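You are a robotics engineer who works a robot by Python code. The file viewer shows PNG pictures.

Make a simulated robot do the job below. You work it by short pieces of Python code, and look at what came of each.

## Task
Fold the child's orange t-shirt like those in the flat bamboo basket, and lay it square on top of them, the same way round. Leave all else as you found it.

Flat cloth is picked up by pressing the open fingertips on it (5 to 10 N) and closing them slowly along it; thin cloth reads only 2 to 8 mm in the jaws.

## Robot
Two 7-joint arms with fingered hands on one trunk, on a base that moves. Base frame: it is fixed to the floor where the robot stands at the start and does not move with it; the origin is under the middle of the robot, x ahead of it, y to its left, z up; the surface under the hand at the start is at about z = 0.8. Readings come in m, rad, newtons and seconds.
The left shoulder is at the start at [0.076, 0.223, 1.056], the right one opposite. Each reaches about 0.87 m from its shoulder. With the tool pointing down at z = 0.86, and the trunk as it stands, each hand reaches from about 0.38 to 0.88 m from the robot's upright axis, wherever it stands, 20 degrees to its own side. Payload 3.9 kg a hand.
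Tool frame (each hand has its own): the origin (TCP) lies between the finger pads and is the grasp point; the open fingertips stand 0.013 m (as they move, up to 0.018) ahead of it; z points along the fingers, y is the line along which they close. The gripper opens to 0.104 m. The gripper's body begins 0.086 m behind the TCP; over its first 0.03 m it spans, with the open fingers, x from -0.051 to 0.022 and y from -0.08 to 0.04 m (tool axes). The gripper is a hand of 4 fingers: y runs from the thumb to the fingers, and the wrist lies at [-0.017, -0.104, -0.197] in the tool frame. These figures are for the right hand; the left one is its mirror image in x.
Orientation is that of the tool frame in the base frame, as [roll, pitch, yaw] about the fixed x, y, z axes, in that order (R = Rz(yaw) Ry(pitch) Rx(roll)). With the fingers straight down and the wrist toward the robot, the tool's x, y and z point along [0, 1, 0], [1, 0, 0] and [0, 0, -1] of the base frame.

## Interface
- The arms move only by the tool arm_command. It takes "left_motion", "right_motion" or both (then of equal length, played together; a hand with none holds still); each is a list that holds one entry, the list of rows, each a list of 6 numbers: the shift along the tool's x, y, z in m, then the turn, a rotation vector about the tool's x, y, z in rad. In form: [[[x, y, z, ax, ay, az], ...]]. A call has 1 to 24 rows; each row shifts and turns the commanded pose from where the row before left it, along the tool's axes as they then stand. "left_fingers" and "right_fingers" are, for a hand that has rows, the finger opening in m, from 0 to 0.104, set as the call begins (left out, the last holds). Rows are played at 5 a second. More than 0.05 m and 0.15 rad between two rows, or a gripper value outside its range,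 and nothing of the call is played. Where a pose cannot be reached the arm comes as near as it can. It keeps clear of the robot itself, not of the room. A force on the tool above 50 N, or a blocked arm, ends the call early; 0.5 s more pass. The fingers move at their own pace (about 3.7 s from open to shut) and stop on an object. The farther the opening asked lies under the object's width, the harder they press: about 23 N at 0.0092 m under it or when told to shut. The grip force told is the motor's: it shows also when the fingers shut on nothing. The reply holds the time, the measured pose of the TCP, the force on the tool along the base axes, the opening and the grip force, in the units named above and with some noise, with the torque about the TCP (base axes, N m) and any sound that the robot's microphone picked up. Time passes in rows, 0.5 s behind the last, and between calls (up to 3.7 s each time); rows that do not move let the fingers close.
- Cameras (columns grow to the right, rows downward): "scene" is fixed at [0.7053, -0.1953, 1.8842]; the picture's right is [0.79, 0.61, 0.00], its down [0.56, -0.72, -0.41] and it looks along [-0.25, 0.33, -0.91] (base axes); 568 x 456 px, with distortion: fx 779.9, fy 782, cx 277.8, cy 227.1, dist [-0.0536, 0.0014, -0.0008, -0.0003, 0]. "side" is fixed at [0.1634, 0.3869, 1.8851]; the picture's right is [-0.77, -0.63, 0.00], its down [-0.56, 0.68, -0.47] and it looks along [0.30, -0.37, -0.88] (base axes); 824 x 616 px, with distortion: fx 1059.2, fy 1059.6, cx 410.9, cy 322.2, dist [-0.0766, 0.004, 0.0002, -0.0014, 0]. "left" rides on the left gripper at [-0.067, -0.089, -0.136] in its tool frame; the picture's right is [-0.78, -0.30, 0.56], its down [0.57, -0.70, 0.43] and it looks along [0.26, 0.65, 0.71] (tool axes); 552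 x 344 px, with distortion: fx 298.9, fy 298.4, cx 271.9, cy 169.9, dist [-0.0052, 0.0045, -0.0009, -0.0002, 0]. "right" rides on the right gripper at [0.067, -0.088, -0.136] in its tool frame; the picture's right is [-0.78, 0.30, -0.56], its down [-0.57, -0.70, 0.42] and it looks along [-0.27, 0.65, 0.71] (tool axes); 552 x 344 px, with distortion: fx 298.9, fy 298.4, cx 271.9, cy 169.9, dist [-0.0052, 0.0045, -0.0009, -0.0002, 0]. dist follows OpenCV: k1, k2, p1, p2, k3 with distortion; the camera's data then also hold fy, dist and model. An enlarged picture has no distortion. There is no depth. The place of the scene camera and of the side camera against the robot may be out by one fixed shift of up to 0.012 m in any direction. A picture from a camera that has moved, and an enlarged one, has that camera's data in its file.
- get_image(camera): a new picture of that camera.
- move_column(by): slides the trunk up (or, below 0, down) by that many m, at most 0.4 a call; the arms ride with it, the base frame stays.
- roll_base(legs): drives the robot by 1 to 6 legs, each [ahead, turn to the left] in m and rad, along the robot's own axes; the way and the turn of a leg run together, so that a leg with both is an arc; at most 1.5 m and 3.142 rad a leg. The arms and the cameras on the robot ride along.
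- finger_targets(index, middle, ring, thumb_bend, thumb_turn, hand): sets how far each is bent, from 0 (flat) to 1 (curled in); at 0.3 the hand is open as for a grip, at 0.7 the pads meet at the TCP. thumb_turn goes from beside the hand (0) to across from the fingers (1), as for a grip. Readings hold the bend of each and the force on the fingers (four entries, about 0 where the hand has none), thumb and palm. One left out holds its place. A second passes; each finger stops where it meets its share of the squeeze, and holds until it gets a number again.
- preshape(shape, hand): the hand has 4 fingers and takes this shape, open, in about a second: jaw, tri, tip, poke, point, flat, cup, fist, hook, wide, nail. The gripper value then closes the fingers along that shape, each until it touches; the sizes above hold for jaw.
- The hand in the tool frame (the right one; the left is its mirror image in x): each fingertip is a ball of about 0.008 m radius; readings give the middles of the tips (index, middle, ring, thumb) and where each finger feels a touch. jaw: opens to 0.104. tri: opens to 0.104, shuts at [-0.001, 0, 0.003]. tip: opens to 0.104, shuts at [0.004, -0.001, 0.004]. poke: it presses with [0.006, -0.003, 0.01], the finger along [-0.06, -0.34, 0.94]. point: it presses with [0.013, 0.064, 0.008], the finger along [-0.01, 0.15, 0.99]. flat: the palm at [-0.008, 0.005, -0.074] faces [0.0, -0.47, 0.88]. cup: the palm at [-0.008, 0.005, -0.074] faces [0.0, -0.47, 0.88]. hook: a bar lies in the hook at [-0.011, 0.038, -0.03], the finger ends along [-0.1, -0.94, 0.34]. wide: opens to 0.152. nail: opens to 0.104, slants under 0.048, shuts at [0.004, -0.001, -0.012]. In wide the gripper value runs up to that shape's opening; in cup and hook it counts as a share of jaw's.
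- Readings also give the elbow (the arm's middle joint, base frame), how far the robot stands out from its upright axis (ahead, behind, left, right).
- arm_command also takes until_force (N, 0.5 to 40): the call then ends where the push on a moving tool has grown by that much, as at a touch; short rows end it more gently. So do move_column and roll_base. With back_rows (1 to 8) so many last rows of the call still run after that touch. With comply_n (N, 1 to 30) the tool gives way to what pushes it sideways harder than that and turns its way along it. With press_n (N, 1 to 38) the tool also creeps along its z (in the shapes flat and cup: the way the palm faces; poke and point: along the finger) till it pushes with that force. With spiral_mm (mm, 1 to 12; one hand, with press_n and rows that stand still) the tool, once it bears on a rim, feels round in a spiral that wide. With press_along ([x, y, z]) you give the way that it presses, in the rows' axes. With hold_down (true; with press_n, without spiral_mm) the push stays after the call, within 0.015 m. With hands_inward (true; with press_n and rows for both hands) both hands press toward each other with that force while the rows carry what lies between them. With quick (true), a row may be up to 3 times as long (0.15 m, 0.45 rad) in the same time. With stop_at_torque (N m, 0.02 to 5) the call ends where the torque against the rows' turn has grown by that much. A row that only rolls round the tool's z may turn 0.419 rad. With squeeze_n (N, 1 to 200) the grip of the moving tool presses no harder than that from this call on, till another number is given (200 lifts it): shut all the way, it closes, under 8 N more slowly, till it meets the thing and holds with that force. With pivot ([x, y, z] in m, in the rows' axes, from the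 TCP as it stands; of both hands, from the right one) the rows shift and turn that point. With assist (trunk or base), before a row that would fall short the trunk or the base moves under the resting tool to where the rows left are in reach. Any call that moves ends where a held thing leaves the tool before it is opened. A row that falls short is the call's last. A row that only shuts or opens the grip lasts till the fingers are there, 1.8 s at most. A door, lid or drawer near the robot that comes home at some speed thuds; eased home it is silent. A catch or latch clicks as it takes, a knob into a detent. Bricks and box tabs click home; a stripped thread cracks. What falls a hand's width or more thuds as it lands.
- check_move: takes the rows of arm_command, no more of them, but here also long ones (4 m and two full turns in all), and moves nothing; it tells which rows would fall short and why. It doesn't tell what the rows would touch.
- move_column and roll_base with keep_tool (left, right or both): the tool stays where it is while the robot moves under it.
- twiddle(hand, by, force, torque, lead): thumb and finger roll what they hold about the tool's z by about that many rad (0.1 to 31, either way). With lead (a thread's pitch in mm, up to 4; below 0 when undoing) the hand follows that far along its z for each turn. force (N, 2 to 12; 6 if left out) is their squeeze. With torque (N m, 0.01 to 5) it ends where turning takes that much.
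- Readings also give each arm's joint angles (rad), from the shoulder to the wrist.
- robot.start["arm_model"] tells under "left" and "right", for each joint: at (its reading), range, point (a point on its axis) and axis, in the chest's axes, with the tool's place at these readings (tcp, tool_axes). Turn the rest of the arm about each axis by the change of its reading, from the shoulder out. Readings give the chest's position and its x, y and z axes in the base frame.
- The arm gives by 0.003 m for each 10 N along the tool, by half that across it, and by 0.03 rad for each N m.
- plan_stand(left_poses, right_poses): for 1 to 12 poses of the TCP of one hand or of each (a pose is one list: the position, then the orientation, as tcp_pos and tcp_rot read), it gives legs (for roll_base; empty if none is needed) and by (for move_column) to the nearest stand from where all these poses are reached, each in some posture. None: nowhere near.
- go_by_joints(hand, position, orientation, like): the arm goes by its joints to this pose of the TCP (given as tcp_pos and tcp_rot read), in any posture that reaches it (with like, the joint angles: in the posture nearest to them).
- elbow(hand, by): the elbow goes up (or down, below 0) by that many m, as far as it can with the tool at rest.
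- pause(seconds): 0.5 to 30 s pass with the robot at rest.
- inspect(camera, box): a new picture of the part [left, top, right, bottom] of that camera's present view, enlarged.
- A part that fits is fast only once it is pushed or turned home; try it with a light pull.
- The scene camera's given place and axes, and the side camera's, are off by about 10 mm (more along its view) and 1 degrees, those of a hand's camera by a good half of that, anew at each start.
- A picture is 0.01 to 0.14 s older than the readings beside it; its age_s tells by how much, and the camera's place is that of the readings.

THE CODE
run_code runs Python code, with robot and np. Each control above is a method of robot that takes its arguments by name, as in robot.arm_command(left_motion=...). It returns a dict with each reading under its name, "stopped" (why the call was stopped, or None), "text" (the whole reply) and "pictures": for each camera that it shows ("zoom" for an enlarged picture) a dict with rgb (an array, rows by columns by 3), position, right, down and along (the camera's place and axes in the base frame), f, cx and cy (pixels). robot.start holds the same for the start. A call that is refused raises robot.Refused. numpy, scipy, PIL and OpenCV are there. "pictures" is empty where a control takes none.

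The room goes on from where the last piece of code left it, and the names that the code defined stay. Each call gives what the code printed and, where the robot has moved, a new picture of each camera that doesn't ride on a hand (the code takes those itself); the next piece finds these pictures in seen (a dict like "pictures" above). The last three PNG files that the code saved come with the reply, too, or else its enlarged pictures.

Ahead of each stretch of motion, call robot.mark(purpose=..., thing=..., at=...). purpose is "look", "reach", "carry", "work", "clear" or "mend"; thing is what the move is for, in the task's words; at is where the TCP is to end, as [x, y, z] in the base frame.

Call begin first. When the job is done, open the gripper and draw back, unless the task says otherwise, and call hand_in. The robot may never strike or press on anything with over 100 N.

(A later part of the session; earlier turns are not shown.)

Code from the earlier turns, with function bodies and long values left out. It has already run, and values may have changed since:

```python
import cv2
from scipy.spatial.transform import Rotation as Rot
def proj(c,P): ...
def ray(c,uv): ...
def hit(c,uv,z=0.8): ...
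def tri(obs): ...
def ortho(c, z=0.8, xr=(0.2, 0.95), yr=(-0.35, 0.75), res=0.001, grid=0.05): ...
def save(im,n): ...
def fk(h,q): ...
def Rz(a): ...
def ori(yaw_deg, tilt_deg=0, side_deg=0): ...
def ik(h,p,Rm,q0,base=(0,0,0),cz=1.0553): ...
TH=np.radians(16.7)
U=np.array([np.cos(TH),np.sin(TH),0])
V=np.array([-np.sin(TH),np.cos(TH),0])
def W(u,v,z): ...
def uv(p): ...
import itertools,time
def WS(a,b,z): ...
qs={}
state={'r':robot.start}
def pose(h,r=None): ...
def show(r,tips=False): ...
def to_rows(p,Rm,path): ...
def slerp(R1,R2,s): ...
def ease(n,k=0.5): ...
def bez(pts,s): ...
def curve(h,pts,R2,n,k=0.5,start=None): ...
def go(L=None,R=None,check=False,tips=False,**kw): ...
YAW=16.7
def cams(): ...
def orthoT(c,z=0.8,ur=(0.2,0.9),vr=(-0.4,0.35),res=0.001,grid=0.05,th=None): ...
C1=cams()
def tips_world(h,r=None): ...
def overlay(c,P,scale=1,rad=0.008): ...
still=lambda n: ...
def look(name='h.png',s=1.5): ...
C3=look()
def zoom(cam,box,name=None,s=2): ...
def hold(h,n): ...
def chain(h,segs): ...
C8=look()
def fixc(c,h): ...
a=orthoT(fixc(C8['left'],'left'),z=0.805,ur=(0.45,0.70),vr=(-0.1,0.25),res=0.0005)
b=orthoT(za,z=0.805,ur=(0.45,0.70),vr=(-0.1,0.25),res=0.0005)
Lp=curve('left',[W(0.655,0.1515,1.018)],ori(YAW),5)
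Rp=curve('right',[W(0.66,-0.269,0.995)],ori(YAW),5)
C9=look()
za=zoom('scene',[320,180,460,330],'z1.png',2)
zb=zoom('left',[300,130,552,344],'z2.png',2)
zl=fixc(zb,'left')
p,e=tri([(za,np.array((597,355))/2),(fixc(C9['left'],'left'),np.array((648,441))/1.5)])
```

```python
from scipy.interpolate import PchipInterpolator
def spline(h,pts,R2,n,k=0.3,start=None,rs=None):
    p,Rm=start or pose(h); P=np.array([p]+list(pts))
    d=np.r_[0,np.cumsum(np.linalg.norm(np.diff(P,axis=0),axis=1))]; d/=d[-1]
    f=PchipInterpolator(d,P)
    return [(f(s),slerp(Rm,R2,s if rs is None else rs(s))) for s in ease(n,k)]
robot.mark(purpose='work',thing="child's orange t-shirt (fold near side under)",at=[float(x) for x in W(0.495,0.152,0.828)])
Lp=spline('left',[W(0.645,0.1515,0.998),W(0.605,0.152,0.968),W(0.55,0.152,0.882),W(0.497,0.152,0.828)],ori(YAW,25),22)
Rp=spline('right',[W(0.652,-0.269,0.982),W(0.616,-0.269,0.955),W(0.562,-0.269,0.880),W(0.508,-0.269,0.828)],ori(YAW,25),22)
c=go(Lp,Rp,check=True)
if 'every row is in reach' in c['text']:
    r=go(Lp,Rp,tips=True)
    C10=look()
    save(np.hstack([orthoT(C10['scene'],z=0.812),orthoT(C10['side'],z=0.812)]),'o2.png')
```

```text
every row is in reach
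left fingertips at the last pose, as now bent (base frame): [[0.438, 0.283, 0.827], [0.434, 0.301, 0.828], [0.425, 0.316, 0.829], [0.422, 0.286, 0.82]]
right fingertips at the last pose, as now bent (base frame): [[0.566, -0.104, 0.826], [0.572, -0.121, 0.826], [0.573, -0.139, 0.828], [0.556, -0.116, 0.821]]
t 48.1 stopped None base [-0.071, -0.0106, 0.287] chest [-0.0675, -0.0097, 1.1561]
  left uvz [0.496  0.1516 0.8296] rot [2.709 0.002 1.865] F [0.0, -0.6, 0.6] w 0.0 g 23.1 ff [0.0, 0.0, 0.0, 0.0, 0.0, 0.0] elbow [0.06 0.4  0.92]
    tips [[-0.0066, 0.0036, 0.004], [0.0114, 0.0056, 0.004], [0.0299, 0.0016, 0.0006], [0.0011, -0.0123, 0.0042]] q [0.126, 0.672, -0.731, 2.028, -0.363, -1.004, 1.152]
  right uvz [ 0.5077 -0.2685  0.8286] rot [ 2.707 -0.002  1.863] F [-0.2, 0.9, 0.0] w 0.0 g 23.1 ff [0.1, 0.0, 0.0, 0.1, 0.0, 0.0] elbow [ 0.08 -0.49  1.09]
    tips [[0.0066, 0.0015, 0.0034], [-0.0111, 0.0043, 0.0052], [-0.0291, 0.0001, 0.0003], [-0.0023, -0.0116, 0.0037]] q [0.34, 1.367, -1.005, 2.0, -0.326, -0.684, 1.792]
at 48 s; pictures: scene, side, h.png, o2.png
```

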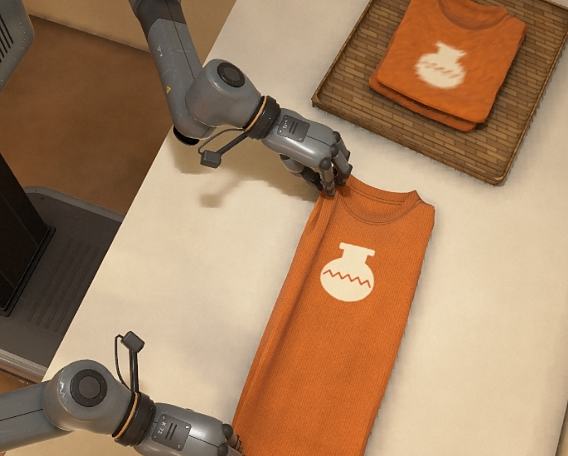

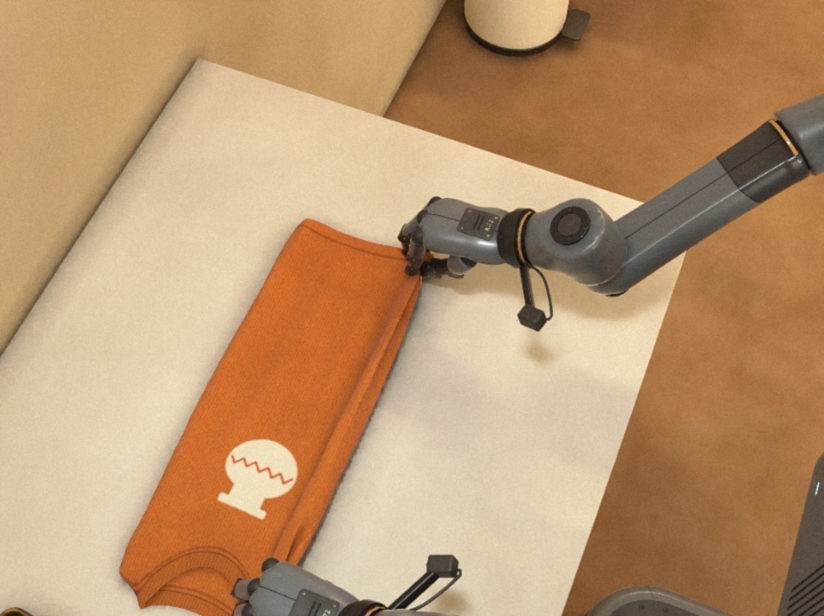

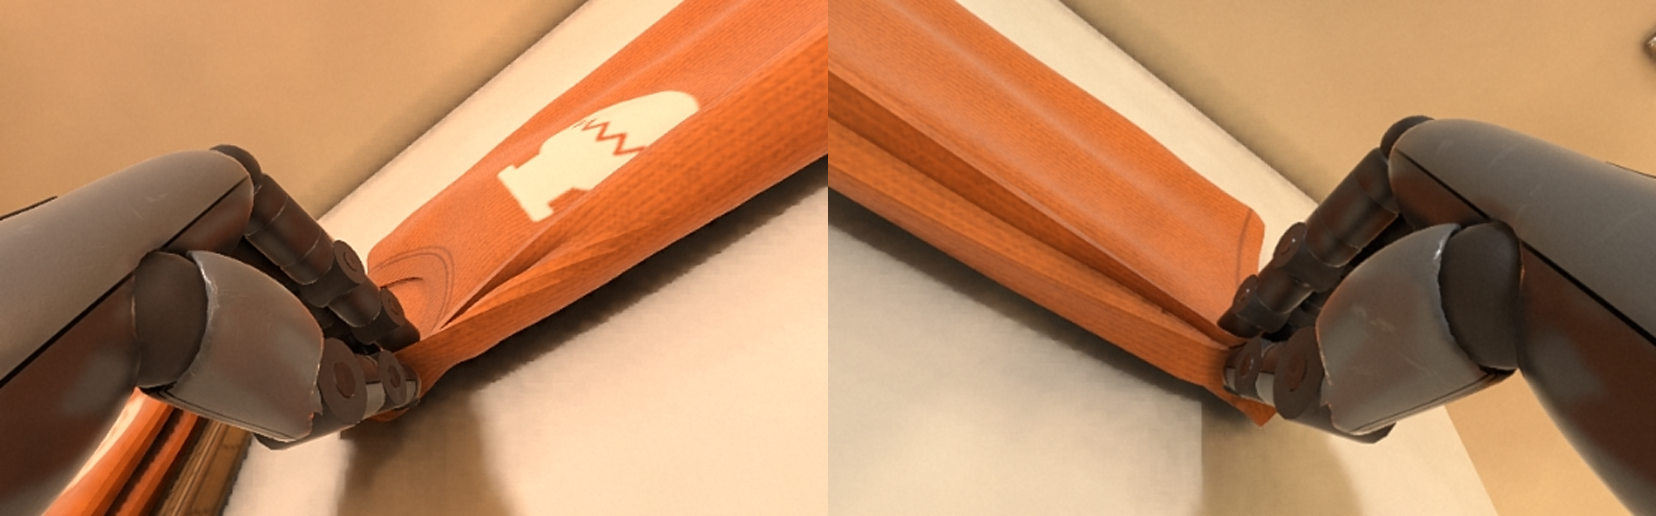

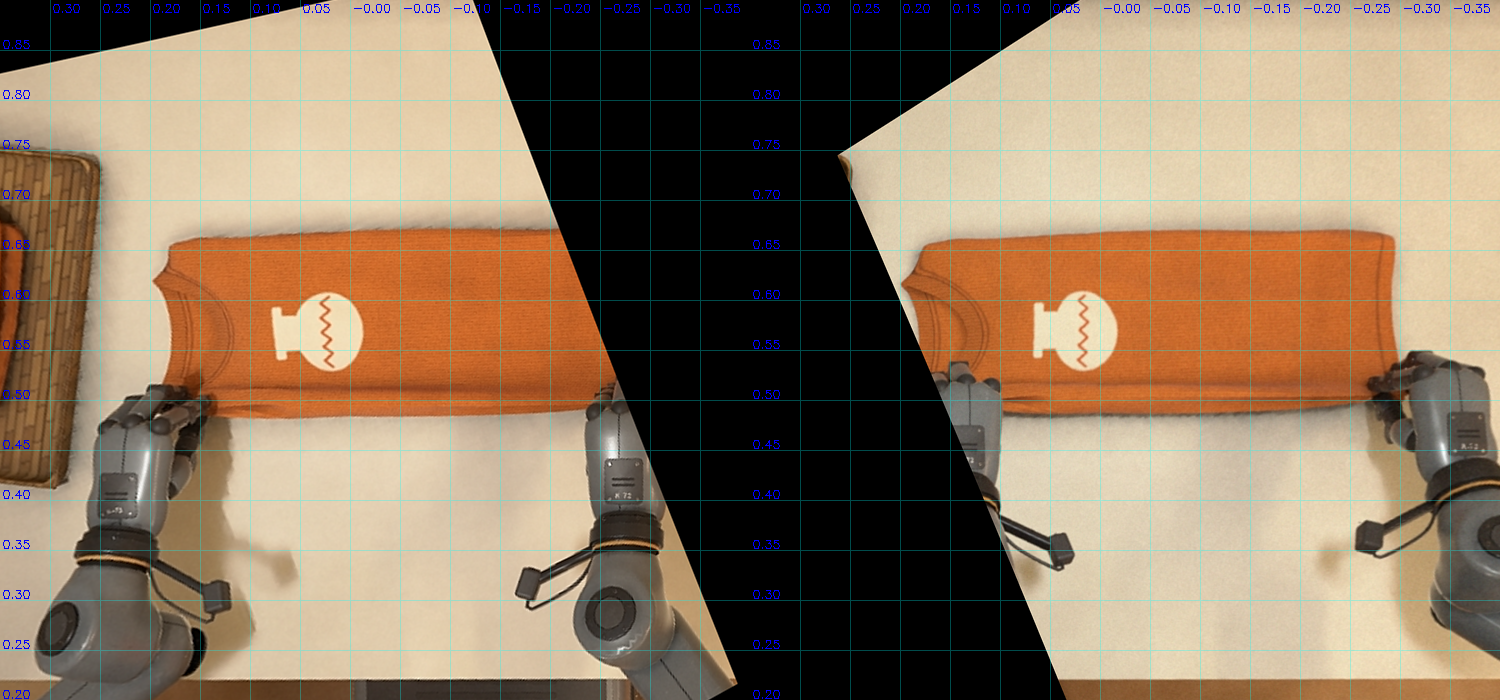

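```python
robot.mark(purpose='work',thing="child's orange t-shirt (fold near side under)",at=[float(x) for x in W(0.491,0.152,0.826)])
Lp=curve('left',[W(0.491,0.152,0.826)],ori(YAW,27),3)
Rp=curve('right',[W(0.498,-0.2685,0.826)],ori(YAW,27),3)
r=go(Lp,Rp)
robot.mark(purpose='clear',thing="child's orange t-shirt (near fold)",at=[float(x) for x in W(0.472,0.152,0.875)])
Lp=chain('left',[4,([W(0.476,0.152,0.845),W(0.472,0.152,0.878)],ori(YAW,20),6,0.3)])
Rp=chain('right',[4,([W(0.483,-0.2685,0.845),W(0.479,-0.2685,0.878)],ori(YAW,20),6,0.3)])
r=go(Lp,Rp,left_fingers=0.065,right_fingers=0.065)
C11=look()
save(np.hstack([orthoT(C11['scene'],z=0.812),orthoT(C11['side'],z=0.812)]),'o2.png')
print([uv(hit(C11['scene'],p,0.0)).round(2) for p in ((35,22),(195,65))])
```

```text
t 49.3 stopped None base [-0.071, -0.0106, 0.287] chest [-0.0674, -0.0095, 1.1563]
  left uvz [0.4913 0.1526 0.8255] rot [ 2.671 -0.003  1.858] F [-0.2, -0.8, -0.2] w 0.0 g 22.4 ff [0.0, 0.1, 0.1, 0.1, 0.0, 0.0] elbow [0.05 0.4  0.92]
  right uvz [ 0.4984 -0.2682  0.8254] rot [2.669 0.    1.863] F [-0.3, 0.9, -0.1] w 0.0 g 23.2 ff [0.0, 0.1, 0.0, 0.0, 0.0, 0.0] elbow [ 0.07 -0.49  1.08]
t 52.7 stopped None base [-0.071, -0.0106, 0.287] chest [-0.0676, -0.0096, 1.1566]
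  left uvz [0.472  0.1517 0.8783] rot [2.791 0.005 1.861] F [-0.4, 0.0, 0.1] w 0.0658 g 0.0 ff [0.0, 0.0, 0.1, 0.0, 0.0, 0.1] elbow [0.07 0.41 0.94]
  right uvz [ 0.4786 -0.2688  0.8784] rot [ 2.793 -0.001  1.861] F [-0.1, -0.2, -0.4] w 0.0645 g 0.1 ff [0.0, 0.1, 0.0, 0.0, 0.0, 0.1] elbow [ 0.07 -0.5   1.15]
[array([-0.62,  0.77,  0.  ]), array([-0.1,  0.8,  0. ])]
at 53 s; pictures: scene, side, h.png, o2.png
```

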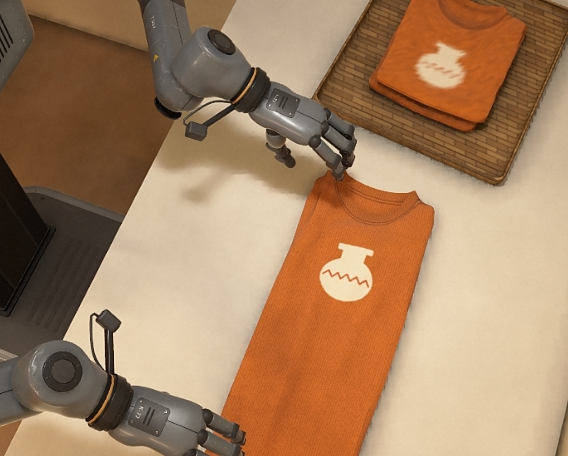

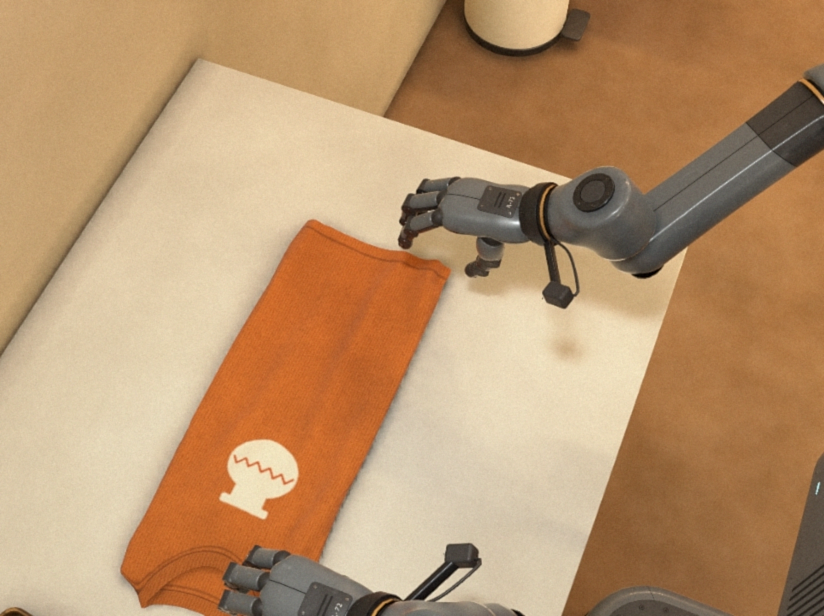

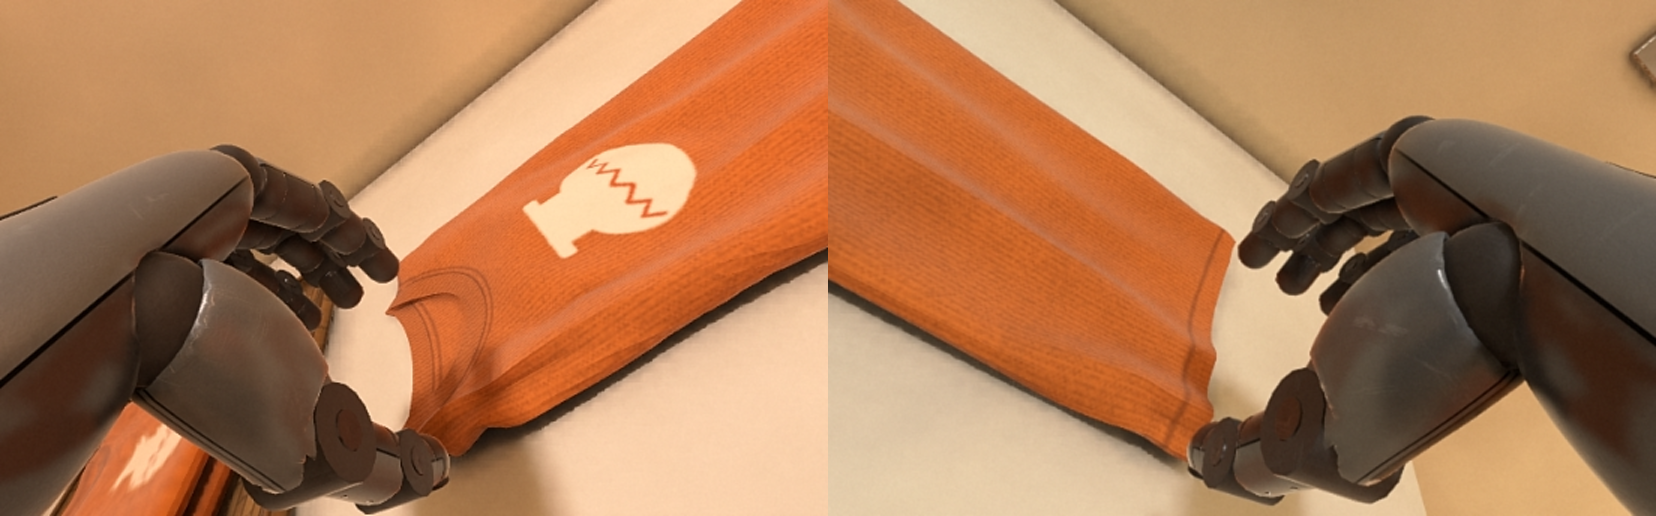

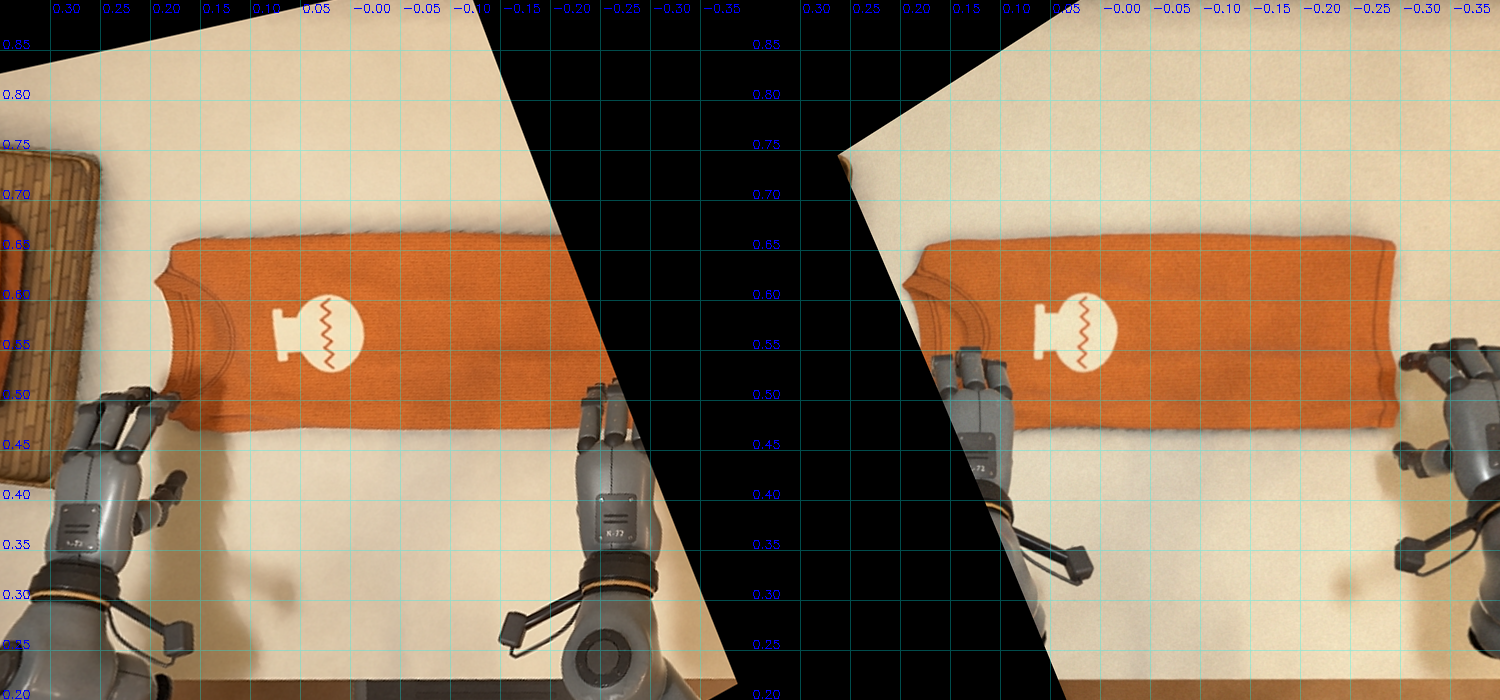

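```python
zoom('scene',[0,0,284,200],'z1.png',2)
ims=[]
for C in (C3,C8,C9):
    ims.append(cv2.resize(C['left']['rgb'][224:344,0:180],None,fx=3,fy=3,interpolation=cv2.INTER_CUBIC))
save(np.hstack(ims),'h.png')
a=[orthoT(fixc(C['left'],'left'),z=0.8,ur=(0.4,1.05),vr=(0.2,1.0),res=0.0015) for C in (C3,C8,C9)]
save(np.hstack(a),'o.png')
```

```text
at 53 s; pictures: z1.png, h.png, o.png
```

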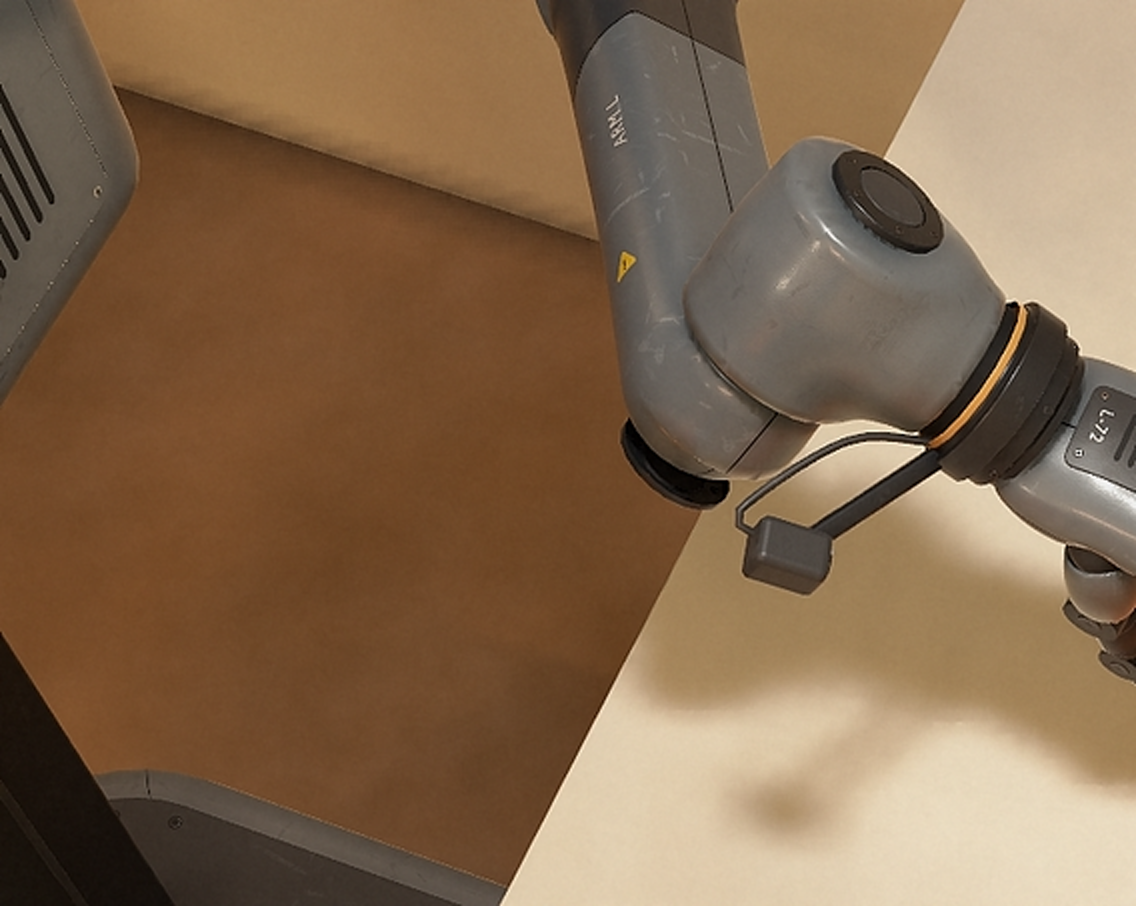

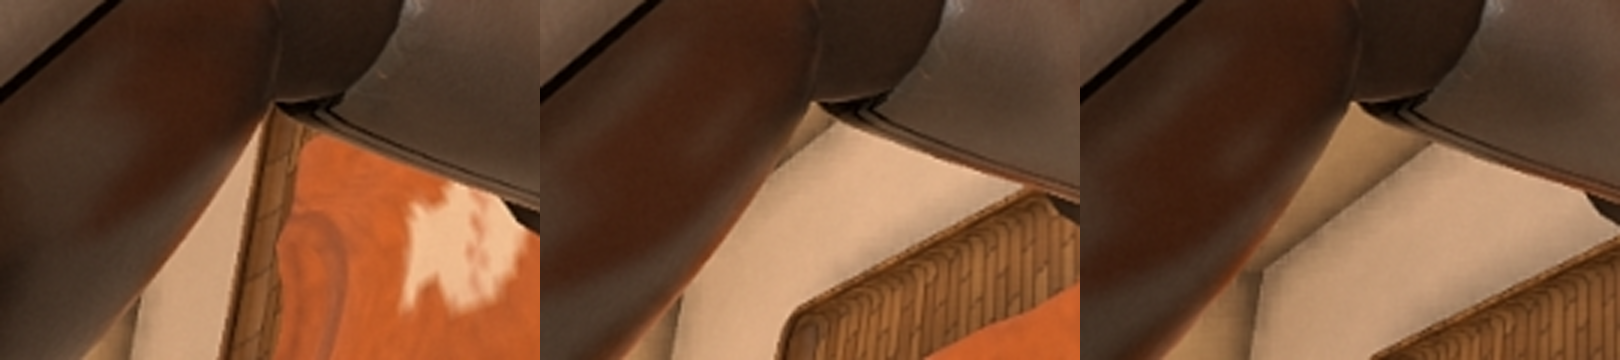

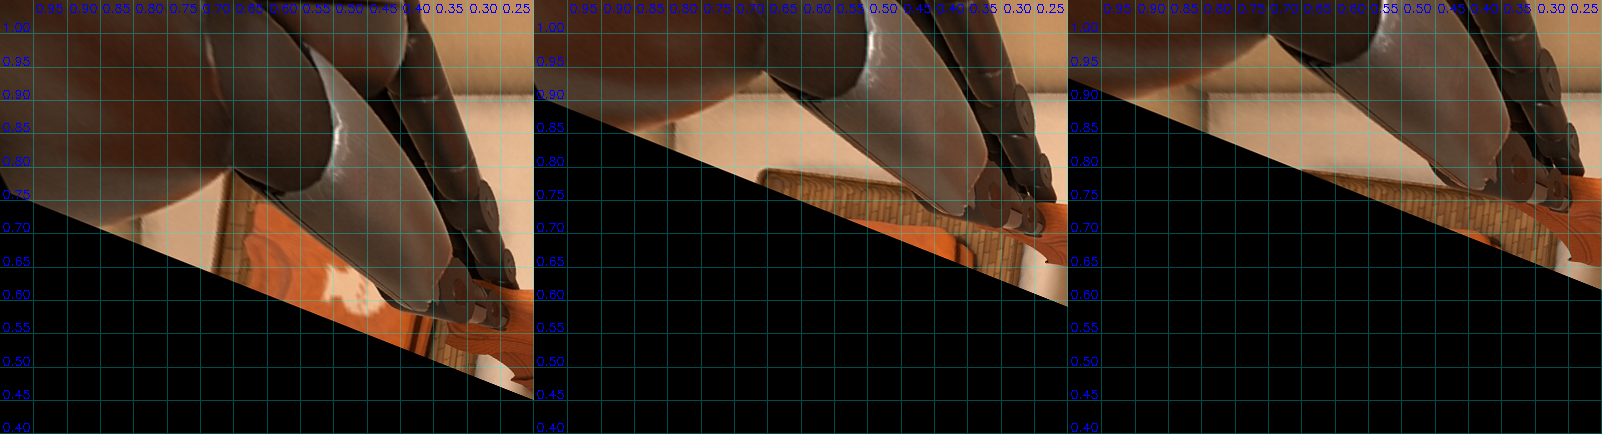

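```python
t0=time.time()
r=state['r']; qL=np.array(r['left_joint angles']); qR=np.array(r['right_joint angles'])
bx,by,bh=r['robot x, y, heading']
UN,UF,VH=0.503,0.636,-0.057
for du,phi in ((0,0),(0.04,0),(0.07,0),(0.07,-15),(0,15)):
    base=(bx+du*U[0],by+du*U[1],bh+np.radians(phi))
    for h,u,yaw,q in (('left',UN,YAW-90,qL),('right',UF,YAW+90,qR)):
        p0,R0_=pose(h)
        for f_ in (.25,.5,.75,1):
            q,e,er,mg,pts=ik(h,p0*(1-f_)+f_*W(u,VH,0.87),slerp(R0_,ori(yaw),f_),q,base,1.156)
        for z in (0.812,1.09):
            q,e,er,mg,pts=ik(h,W(u,VH,z),ori(yaw),q,base,1.156)
            print(du,phi,h,z,q.round(2),round(e,4),round(mg,2),'elbow',uv(pts[3]).round(2))
        if du==0.07 and phi==0: qs[h]=q
for u2,v2,phi,cz in itertools.product((0.0,),(0.2,0.25,0.3,0.35),(10,20,30),(1.156,1.25)):
    P=W(u2,v2,0); base=(P[0],P[1],TH+np.radians(phi)); out=[]
    for h,a,yaw,sg in (('left',0.481,10.5-90,-1),('right',0.614,10.5+90,1)):
        q=qs[h];E=[];M=[];EV=[];EL=[]
        for b,z,t in ((0.55,1.09,10),(0.665,1.075,22),(0.55,0.965,22),(0.435,0.865,25),(0.40,0.93,20)):
            q,e,er,mg,pts=ik(h,WS(a,b,z),ori(yaw,sg*t),q,base,cz);E.append(e+er*.1);M.append(mg);EV.append((pts@V).max());EL.append(q[3])
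        out.append('%s err %.3f@%d marg %.2f@%d j4min %.2f vmax %.2f'%(h,max(E),np.argmax(E),min(M),np.argmin(M),min(EL),max(EV)))
    print(u2,v2,phi,cz,' | '.join(out))
print(time.time()-t0)
```

```text
0 0 left 0.812 [ 0.93  0.42 -0.92  1.41  1.37 -1.13 -0.66] 0.0 0.82 elbow [0.26 0.29 1.02]
0 0 left 1.09 [ 1.38  0.58 -0.77  1.5   1.7  -1.43 -0.41] 0.0 0.58 elbow [0.3  0.29 1.16]
0 0 right 0.812 [ 1.28  0.22 -0.73  0.36  1.59 -1.29 -1.4 ] 0.0089 0.33 elbow [ 0.3  -0.19  1.1 ]
0 0 right 1.09 [ 1.67  0.34 -0.64  0.37  1.62 -1.66 -1.15] 0.0012 0.33 elbow [ 0.3  -0.19  1.23]
0.04 0 left 0.812 [ 0.85  0.48 -0.93  1.61  1.28 -1.14 -0.55] 0.0 0.87 elbow [0.28 0.31 1.  ]
0.04 0 left 1.09 [ 1.31  0.63 -0.74  1.69  1.68 -1.42 -0.29] 0.0 0.59 elbow [0.34 0.31 1.15]
0.04 0 right 0.812 [ 1.15  0.51 -1.02  0.91  1.81 -1.17 -1.15] 0.0 0.83 elbow [ 0.33 -0.27  1.08]
0.04 0 right 1.09 [ 1.53  0.69 -0.93  1.03  1.97 -1.49 -0.87] 0.0 0.51 elbow [ 0.33 -0.29  1.21]
0.07 0 left 0.812 [ 0.76  0.49 -0.91  1.74  1.2  -1.17 -0.49] 0.0 0.78 elbow [0.3  0.32 0.98]
0.07 0 left 1.09 [ 1.26  0.65 -0.71  1.82  1.65 -1.44 -0.2 ] 0.0 0.57 elbow [0.36 0.32 1.13]
0.07 0 right 0.812 [ 1.1   0.64 -1.07  1.18  1.81 -1.1  -1.03] 0.0 0.91 elbow [ 0.34 -0.31  1.08]
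0.07 0 right 1.09 [ 1.47  0.81 -0.93  1.26  1.99 -1.45 -0.77] 0.0 0.56 elbow [ 0.35 -0.33  1.2 ]
0.07 -15 left 0.812 [ 0.36  0.55 -0.51  1.96  1.02 -1.36 -0.5 ] 0.0 0.55 elbow [0.29 0.3  0.93]
0.07 -15 left 1.09 [ 0.96  0.9  -0.41  2.07  1.62 -1.54 -0.09] 0.0 0.45 elbow [0.4  0.32 1.1 ]
0.07 -15 right 0.812 [ 1.35 -0.04 -0.82  0.37  1.61 -1.28 -1.38] 0.0032 0.33 elbow [ 0.31 -0.2   1.1 ]
0.07 -15 right 1.09 [ 1.68  0.22 -0.82  0.66  1.83 -1.57 -1.  ] 0.0 0.43 elbow [ 0.32 -0.24  1.21]
0 15 left 0.812 [ 1.2   0.03 -1.06  0.96  1.54 -1.1  -0.88] 0.0 0.43 elbow [0.23 0.24 1.06]
0 15 left 1.09 [ 1.62  0.2  -0.87  1.09  1.78 -1.4  -0.62] 0.0 0.6 elbow [0.25 0.26 1.19]
0 15 right 0.812 [ 0.99  0.85 -0.93  1.06  1.87 -1.15 -1.14] 0.0 0.86 elbow [ 0.33 -0.28  1.08]
0 15 right 1.09 [ 1.38  1.04 -0.87  1.15  1.99 -1.5  -0.86] 0.0 0.5 elbow [ 0.34 -0.29  1.2 ]
0.0 0.2 10 1.156 left err 0.000@0 marg 0.31@0 j4min 1.32 vmax 0.65 | right err 0.062@4 marg 0.02@2 j4min 0.05 vmax 0.44
0.0 0.2 10 1.25 left err 0.000@0 marg 0.42@0 j4min 1.41 vmax 0.67 | right err 0.048@1 marg 0.27@1 j4min 0.36 vmax 0.44
0.0 0.2 20 1.156 left err 0.000@0 marg 0.29@0 j4min 1.05 vmax 0.63 | right err 0.092@4 marg 0.02@2 j4min 0.05 vmax 0.46
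0.0 0.2 20 1.25 left err 0.000@0 marg 0.39@0 j4min 1.16 vmax 0.64 | right err 0.074@4 marg 0.02@2 j4min 0.05 vmax 0.46
0.0 0.2 30 1.156 left err 0.000@1 marg 0.21@1 j4min 0.47 vmax 0.63 | right err 0.000@1 marg 0.74@4 j4min 0.94 vmax 0.47
0.0 0.2 30 1.25 left err 0.000@0 marg 0.36@0 j4min 0.74 vmax 0.63 | right err 0.000@1 marg 0.87@4 j4min 0.94 vmax 0.47
0.0 0.25 10 1.156 left err 0.000@0 marg 0.34@0 j4min 1.42 vmax 0.70 | right err 0.072@4 marg 0.02@2 j4min 0.05 vmax 0.46
0.0 0.25 10 1.25 left err 0.000@0 marg 0.45@0 j4min 1.51 vmax 0.71 | right err 0.054@4 marg 0.02@2 j4min 0.05 vmax 0.46
0.0 0.25 20 1.156 left err 0.000@0 marg 0.33@0 j4min 1.17 vmax 0.67 | right err 0.000@1 marg 0.77@1 j4min 0.81 vmax 0.47
0.0 0.25 20 1.25 left err 0.000@0 marg 0.43@0 j4min 1.27 vmax 0.68 | right err 0.000@1 marg 0.72@1 j4min 0.80 vmax 0.47
0.0 0.25 30 1.156 left err 0.000@0 marg 0.29@0 j4min 0.78 vmax 0.63 | right err 0.000@0 marg 0.71@4 j4min 1.20 vmax 0.47
0.0 0.25 30 1.25 left err 0.000@0 marg 0.40@0 j4min 0.92 vmax 0.64 | right err 0.000@0 marg 0.83@4 j4min 1.19 vmax 0.47
0.0 0.3 10 1.156 left err 0.000@0 marg 0.37@1 j4min 1.49 vmax 0.74 | right err 0.000@1 marg 0.47@1 j4min 0.51 vmax 0.47
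0.0 0.3 10 1.25 left err 0.000@0 marg 0.47@1 j4min 1.51 vmax 0.75 | right err 0.000@1 marg 0.43@1 j4min 0.47 vmax 0.47
0.0 0.3 20 1.156 left err 0.000@0 marg 0.36@0 j4min 1.25 vmax 0.71 | right err 0.000@1 marg 0.83@4 j4min 1.09 vmax 0.47
0.0 0.3 20 1.25 left err 0.000@0 marg 0.46@0 j4min 1.26 vmax 0.73 | right err 0.000@1 marg 0.92@1 j4min 1.08 vmax 0.47
0.0 0.3 30 1.156 left err 0.000@0 marg 0.33@0 j4min 0.90 vmax 0.66 | right err 0.000@0 marg 0.71@4 j4min 1.37 vmax 0.47
0.0 0.3 30 1.25 left err 0.000@3 marg 0.31@3 j4min 0.93 vmax 0.68 | right err 0.000@0 marg 0.82@4 j4min 1.37 vmax 0.47
0.0 0.35 10 1.156 left err 0.000@0 marg 0.40@1 j4min 1.54 vmax 0.78 | right err 0.000@1 marg 0.77@1 j4min 0.92 vmax 0.47
0.0 0.35 10 1.25 left err 0.000@0 marg 0.49@1 j4min 1.42 vmax 0.79 | right err 0.000@1 marg 0.73@1 j4min 0.91 vmax 0.47
0.0 0.35 20 1.156 left err 0.000@0 marg 0.39@0 j4min 1.30 vmax 0.75 | right err 0.000@0 marg 0.83@4 j4min 1.26 vmax 0.47
0.0 0.35 20 1.25 left err 0.000@0 marg 0.49@1 j4min 1.15 vmax 0.76 | right err 0.000@0 marg 0.92@3 j4min 1.26 vmax 0.47
0.0 0.35 30 1.156 left err 0.000@0 marg 0.30@3 j4min 0.97 vmax 0.70 | right err 0.000@0 marg 0.73@4 j4min 1.50 vmax 0.47
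0.0 0.35 30 1.25 left err 0.000@3 marg 0.14@3 j4min 0.75 vmax 0.72 | right err 0.000@0 marg 0.82@0 j4min 1.49 vmax 0.47
9.325702428817749
at 53 s; pictures: none, as the robot has not moved
```

```python
t0=time.time()
def evalstand(u2,v2,phi,cz,t1=22,bt=0.66):
    P=W(u2,v2,0); base=(P[0],P[1],TH+np.radians(phi)); out=[]
    for h,a,yaw,sg in (('left',0.481,10.5-90,-1),('right',0.614,10.5+90,1)):
        q=qs[h];E=[];M=[];EV=[];EL=[]
        for b,z,t in ((0.5,1.09,10),(bt,1.075,t1),(0.55,0.965,t1),(0.435,0.865,25),(0.40,0.93,20)):
            q,e,er,mg,pts=ik(h,WS(a,b,z),ori(yaw,sg*t),q,base,cz);E.append(e+er*.1);M.append(mg);EV.append((pts@V).max());EL.append(q[3])
        out.append('%s err %.3f@%d marg %.2f@%d j4min %.2f vmax %.2f'%(h,max(E),np.argmax(E),min(M),np.argmin(M),min(EL),max(EV)))
    print('u %.3f v %.3f'%(u2,v2),phi,cz,t1,' | '.join(out))
for phi,s,cz,t1 in itertools.product((35,40,45),(0.1,0.15,0.2),(1.25,),(22,32)):
    evalstand(-0.071+s*np.cos(np.radians(phi)),s*np.sin(np.radians(phi)),phi,cz,t1)
for u2,v2,phi in ((0.0,0.15,35),(0.0,0.18,32),(0.02,0.18,30),(0.02,0.2,28),(0.0,0.23,27)):
    for cz in (1.156,1.25): evalstand(u2,v2,phi,cz,27)
print(time.time()-t0)
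```

```text
u 0.011 v 0.057 35 1.25 22 left err 0.043@1 marg 0.25@0 j4min 0.36 vmax 0.60 | right err 0.085@4 marg 0.02@2 j4min 0.05 vmax 0.44
u 0.011 v 0.057 35 1.25 32 left err 0.025@1 marg 0.25@0 j4min 0.36 vmax 0.57 | right err 0.085@4 marg 0.02@2 j4min 0.05 vmax 0.43
u 0.052 v 0.086 35 1.25 22 left err 0.003@1 marg 0.26@1 j4min 0.37 vmax 0.62 | right err 0.000@1 marg 0.73@1 j4min 0.77 vmax 0.47
u 0.052 v 0.086 35 1.25 32 left err 0.000@0 marg 0.34@0 j4min 0.83 vmax 0.59 | right err 0.000@1 marg 0.74@4 j4min 0.94 vmax 0.45
u 0.093 v 0.115 35 1.25 22 left err 0.000@1 marg 0.39@0 j4min 1.12 vmax 0.63 | right err 0.000@0 marg 0.54@4 j4min 1.23 vmax 0.47
u 0.093 v 0.115 35 1.25 32 left err 0.000@0 marg 0.39@0 j4min 1.29 vmax 0.59 | right err 0.000@0 marg 0.54@4 j4min 1.32 vmax 0.45
u 0.006 v 0.064 40 1.25 22 left err 0.060@1 marg 0.21@0 j4min 0.36 vmax 0.59 | right err 0.097@4 marg 0.02@2 j4min 0.05 vmax 0.46
u 0.006 v 0.064 40 1.25 32 left err 0.043@1 marg 0.21@0 j4min 0.36 vmax 0.56 | right err 0.001@1 marg 0.35@1 j4min 0.38 vmax 0.45
u 0.044 v 0.096 40 1.25 22 left err 0.020@1 marg 0.29@1 j4min 0.36 vmax 0.61 | right err 0.000@1 marg 0.68@4 j4min 1.02 vmax 0.47
u 0.044 v 0.096 40 1.25 32 left err 0.004@1 marg 0.32@0 j4min 0.37 vmax 0.58 | right err 0.000@0 marg 0.68@4 j4min 1.14 vmax 0.45
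u 0.082 v 0.129 40 1.25 22 left err 0.000@1 marg 0.37@1 j4min 0.89 vmax 0.63 | right err 0.000@0 marg 0.49@4 j4min 1.38 vmax 0.47
u 0.082 v 0.129 40 1.25 32 left err 0.000@0 marg 0.38@0 j4min 1.10 vmax 0.59 | right err 0.000@0 marg 0.49@4 j4min 1.46 vmax 0.45
u -0.000 v 0.071 45 1.25 22 left err 0.078@1 marg 0.13@4 j4min 0.36 vmax 0.58 | right err 0.000@1 marg 0.57@1 j4min 0.60 vmax 0.47
u -0.000 v 0.071 45 1.25 32 left err 0.061@1 marg 0.13@4 j4min 0.36 vmax 0.56 | right err 0.000@1 marg 0.80@1 j4min 0.83 vmax 0.45
u 0.035 v 0.106 45 1.25 22 left err 0.040@1 marg 0.27@0 j4min 0.36 vmax 0.60 | right err 0.000@3 marg 0.63@4 j4min 1.19 vmax 0.47
u 0.035 v 0.106 45 1.25 32 left err 0.024@1 marg 0.27@0 j4min 0.36 vmax 0.58 | right err 0.000@0 marg 0.63@4 j4min 1.28 vmax 0.45
u 0.070 v 0.141 45 1.25 22 left err 0.002@1 marg 0.28@1 j4min 0.37 vmax 0.62 | right err 0.000@0 marg 0.45@4 j4min 1.51 vmax 0.47
u 0.070 v 0.141 45 1.25 32 left err 0.000@0 marg 0.36@0 j4min 0.82 vmax 0.59 | right err 0.000@0 marg 0.45@4 j4min 1.57 vmax 0.45
u 0.000 v 0.150 35 1.156 27 left err 0.020@1 marg 0.21@1 j4min 0.36 vmax 0.60 | right err 0.000@1 marg 0.73@4 j4min 0.96 vmax 0.46
u 0.000 v 0.150 35 1.25 27 left err 0.011@1 marg 0.33@1 j4min 0.36 vmax 0.60 | right err 0.000@1 marg 0.85@4 j4min 0.93 vmax 0.46
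u 0.000 v 0.180 32 1.156 27 left err 0.002@1 marg 0.19@1 j4min 0.37 vmax 0.61 | right err 0.000@1 marg 0.73@4 j4min 1.03 vmax 0.46
u 0.000 v 0.180 32 1.25 27 left err 0.000@1 marg 0.38@0 j4min 0.67 vmax 0.61 | right err 0.000@1 marg 0.86@4 j4min 1.00 vmax 0.46
u 0.020 v 0.180 30 1.156 27 left err 0.000@0 marg 0.30@0 j4min 0.89 vmax 0.61 | right err 0.000@1 marg 0.67@4 j4min 1.10 vmax 0.46
u 0.020 v 0.180 30 1.25 27 left err 0.000@0 marg 0.40@0 j4min 1.02 vmax 0.61 | right err 0.000@1 marg 0.80@4 j4min 1.07 vmax 0.46
u 0.020 v 0.200 28 1.156 27 left err 0.000@0 marg 0.32@0 j4min 1.03 vmax 0.61 | right err 0.000@0 marg 0.68@4 j4min 1.14 vmax 0.46
u 0.020 v 0.200 28 1.25 27 left err 0.000@0 marg 0.42@0 j4min 1.14 vmax 0.63 | right err 0.000@1 marg 0.80@4 j4min 1.11 vmax 0.46
u 0.000 v 0.230 27 1.156 27 left err 0.000@0 marg 0.33@0 j4min 0.96 vmax 0.62 | right err 0.000@1 marg 0.76@4 j4min 1.11 vmax 0.46
u 0.000 v 0.230 27 1.25 27 left err 0.000@0 marg 0.43@0 j4min 1.08 vmax 0.64 | right err 0.000@1 marg 0.88@4 j4min 1.08 vmax 0.46
9.702280044555664
at 53 s; pictures: none, as the robot has not moved
```

```python
t0=time.time()
def fullstand(u2,v2,phi,cz,t1=25,bt=0.66,verbose=False):
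    P=W(u2,v2,0); base=(P[0],P[1],TH+np.radians(phi)); out=[]
    for h,u,a,sg in (('left',UN,0.481,-1),('right',UF,0.614,1)):
        q=qs[h];E=[];M=[];EV=[];EL=[];EZ=[]
        seq=[(W(u,VH,0.87),YAW,0),(W(u,VH,0.812),YAW,0),(W(u,VH,1.08),YAW,0),(W(u+0.02,0.2,1.10),14,8),(WS(a,0.5,1.09),10.5,15),(WS(a,bt,1.075),10.5,t1),(WS(a,0.55,0.965),10.5,t1),(WS(a,0.435,0.865),10.5,25),(WS(a,0.40,0.93),10.5,20)]
        for p,yaw,t in seq:
            q,e,er,mg,pts=ik(h,p,ori(yaw+sg*90,sg*t),q,base,cz);E.append(e+er*.1);M.append(mg);EV.append((pts@V).max());EL.append(q[3]);EZ.append(pts[3][2])
            if verbose: print(h,uv(p).round(2),q.round(2),'elbow',uv(pts[3]).round(2),'wrist',uv(pts[5]).round(2))
        out.append('%s err %.3f@%d marg %.2f@%d j4min %.2f@%d vmax %.2f ez %.2f'%(h,max(E),np.argmax(E),min(M),np.argmin(M),min(EL),np.argmin(EL),max(EV),min(EZ)))
    print('u %.3f v %.3f'%(u2,v2),phi,cz,' | '.join(out))
for (u2,v2),phi,cz in itertools.product(((0.06,0.11),(0.085,0.11),(0.06,0.14),(0.08,0.14)),(25,30,35),(1.156,1.22)):
    fullstand(u2,v2,phi,cz)
print(time.time()-t0)
def p6(p,Rm): return [float(x) for x in np.r_[p,Rot.from_matrix(Rm).as_euler('xyz')]]
LP=[p6(W(UN,VH,0.812),ori(YAW-90)),p6(W(UN,VH,1.08),ori(YAW-90)),p6(WS(0.481,0.66,1.075),ori(10.5-90,-25)),p6(WS(0.481,0.435,0.865),ori(10.5-90,-25))]
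RP=[p6(W(UF,VH,0.812),ori(YAW+90)),p6(W(UF,VH,1.08),ori(YAW+90)),p6(WS(0.614,0.66,1.075),ori(10.5+90,25)),p6(WS(0.614,0.435,0.865),ori(10.5+90,25))]
print(robot.plan_stand(left_poses=LP,right_poses=RP)['text'])
```

```text
u 0.060 v 0.110 25 1.156 left err 0.000@0 marg 0.26@1 j4min 1.12@5 vmax 0.61 ez 1.08 | right err 0.000@5 marg 0.36@2 j4min 0.54@5 vmax 0.46 ez 1.06
u 0.060 v 0.110 25 1.22 left err 0.000@1 marg 0.17@1 j4min 1.09@1 vmax 0.61 ez 1.11 | right err 0.000@5 marg 0.34@2 j4min 0.54@5 vmax 0.46 ez 1.08
u 0.060 v 0.110 30 1.156 left err 0.000@1 marg 0.14@1 j4min 0.95@5 vmax 0.61 ez 1.10 | right err 0.000@5 marg 0.31@1 j4min 0.89@5 vmax 0.46 ez 1.12
u 0.060 v 0.110 30 1.22 left err 0.000@1 marg 0.03@1 j4min 0.95@1 vmax 0.61 ez 1.12 | right err 0.000@0 marg 0.30@2 j4min 0.90@5 vmax 0.46 ez 1.13
u 0.060 v 0.110 35 1.156 left err 0.002@1 marg 0.02@1 j4min 0.69@5 vmax 0.61 ez 1.11 | right err 0.000@1 marg 0.24@2 j4min 1.09@5 vmax 0.46 ez 1.14
u 0.060 v 0.110 35 1.22 left err 0.019@1 marg 0.02@0 j4min 0.83@5 vmax 0.61 ez 1.13 | right err 0.000@1 marg 0.14@1 j4min 1.10@5 vmax 0.46 ez 1.16
u 0.085 v 0.110 25 1.156 left err 0.000@0 marg 0.31@1 j4min 1.28@5 vmax 0.61 ez 1.07 | right err 0.000@5 marg 0.37@2 j4min 0.86@5 vmax 0.46 ez 1.09
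u 0.085 v 0.110 25 1.22 left err 0.000@1 marg 0.24@1 j4min 1.25@1 vmax 0.61 ez 1.10 | right err 0.000@5 marg 0.34@2 j4min 0.86@5 vmax 0.46 ez 1.11
u 0.085 v 0.110 30 1.156 left err 0.000@1 marg 0.20@1 j4min 1.15@5 vmax 0.61 ez 1.09 | right err 0.000@0 marg 0.30@2 j4min 1.07@5 vmax 0.46 ez 1.10
u 0.085 v 0.110 30 1.22 left err 0.000@1 marg 0.12@1 j4min 1.13@1 vmax 0.61 ez 1.11 | right err 0.000@0 marg 0.31@2 j4min 1.08@5 vmax 0.46 ez 1.13
u 0.085 v 0.110 35 1.156 left err 0.000@1 marg 0.09@1 j4min 0.97@5 vmax 0.61 ez 1.10 | right err 0.000@2 marg 0.16@2 j4min 1.24@5 vmax 0.46 ez 1.11
u 0.085 v 0.110 35 1.22 left err 0.005@1 marg 0.02@1 j4min 1.06@1 vmax 0.61 ez 1.12 | right err 0.000@1 marg 0.09@1 j4min 1.24@5 vmax 0.46 ez 1.13
u 0.060 v 0.140 25 1.156 left err 0.000@1 marg 0.16@1 j4min 1.14@1 vmax 0.61 ez 1.09 | right err 0.000@5 marg 0.34@2 j4min 0.90@5 vmax 0.46 ez 1.09
u 0.060 v 0.140 25 1.22 left err 0.000@1 marg 0.05@1 j4min 0.94@1 vmax 0.61 ez 1.12 | right err 0.000@0 marg 0.29@2 j4min 0.91@5 vmax 0.46 ez 1.10
u 0.060 v 0.140 30 1.156 left err 0.000@1 marg 0.02@1 j4min 1.00@1 vmax 0.61 ez 1.10 | right err 0.000@1 marg 0.24@1 j4min 1.10@5 vmax 0.46 ez 1.13
u 0.060 v 0.140 30 1.22 left err 0.017@1 marg 0.02@0 j4min 0.98@1 vmax 0.61 ez 1.13 | right err 0.000@0 marg 0.24@0 j4min 1.11@5 vmax 0.46 ez 1.13
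u 0.060 v 0.140 35 1.156 left err 0.021@1 marg 0.02@0 j4min 0.87@5 vmax 0.61 ez 1.11 | right err 0.000@1 marg 0.20@1 j4min 1.26@5 vmax 0.46 ez 1.15
u 0.060 v 0.140 35 1.22 left err 0.038@1 marg 0.02@0 j4min 0.98@5 vmax 0.61 ez 1.13 | right err 0.000@1 marg 0.04@1 j4min 1.27@5 vmax 0.46 ez 1.15
u 0.080 v 0.140 25 1.156 left err 0.000@1 marg 0.21@1 j4min 1.26@1 vmax 0.61 ez 1.09 | right err 0.000@0 marg 0.36@2 j4min 1.05@5 vmax 0.46 ez 1.12
u 0.080 v 0.140 25 1.22 left err 0.000@1 marg 0.12@1 j4min 1.09@1 vmax 0.62 ez 1.12 | right err 0.000@0 marg 0.30@2 j4min 1.05@5 vmax 0.46 ez 1.13
u 0.080 v 0.140 30 1.156 left err 0.000@1 marg 0.08@1 j4min 1.14@1 vmax 0.61 ez 1.10 | right err 0.000@1 marg 0.26@1 j4min 1.22@5 vmax 0.46 ez 1.13
u 0.080 v 0.140 30 1.22 left err 0.006@1 marg 0.02@1 j4min 1.02@1 vmax 0.61 ez 1.12 | right err 0.000@0 marg 0.22@1 j4min 1.22@5 vmax 0.46 ez 1.16
u 0.080 v 0.140 35 1.156 left err 0.011@1 marg 0.02@1 j4min 1.05@5 vmax 0.61 ez 1.11 | right err 0.000@2 marg 0.14@2 j4min 1.36@5 vmax 0.46 ez 1.13
u 0.080 v 0.140 35 1.22 left err 0.028@1 marg 0.02@0 j4min 1.11@1 vmax 0.61 ez 1.12 | right err 0.000@1 marg 0.02@1 j4min 1.37@5 vmax 0.46 ez 1.15
12.605837345123291
legs: [[0.0, 0.644], [0.375, 0.0], [0.0, -0.644]]
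by: 0.0
at 53 s; pictures: scene, side
```

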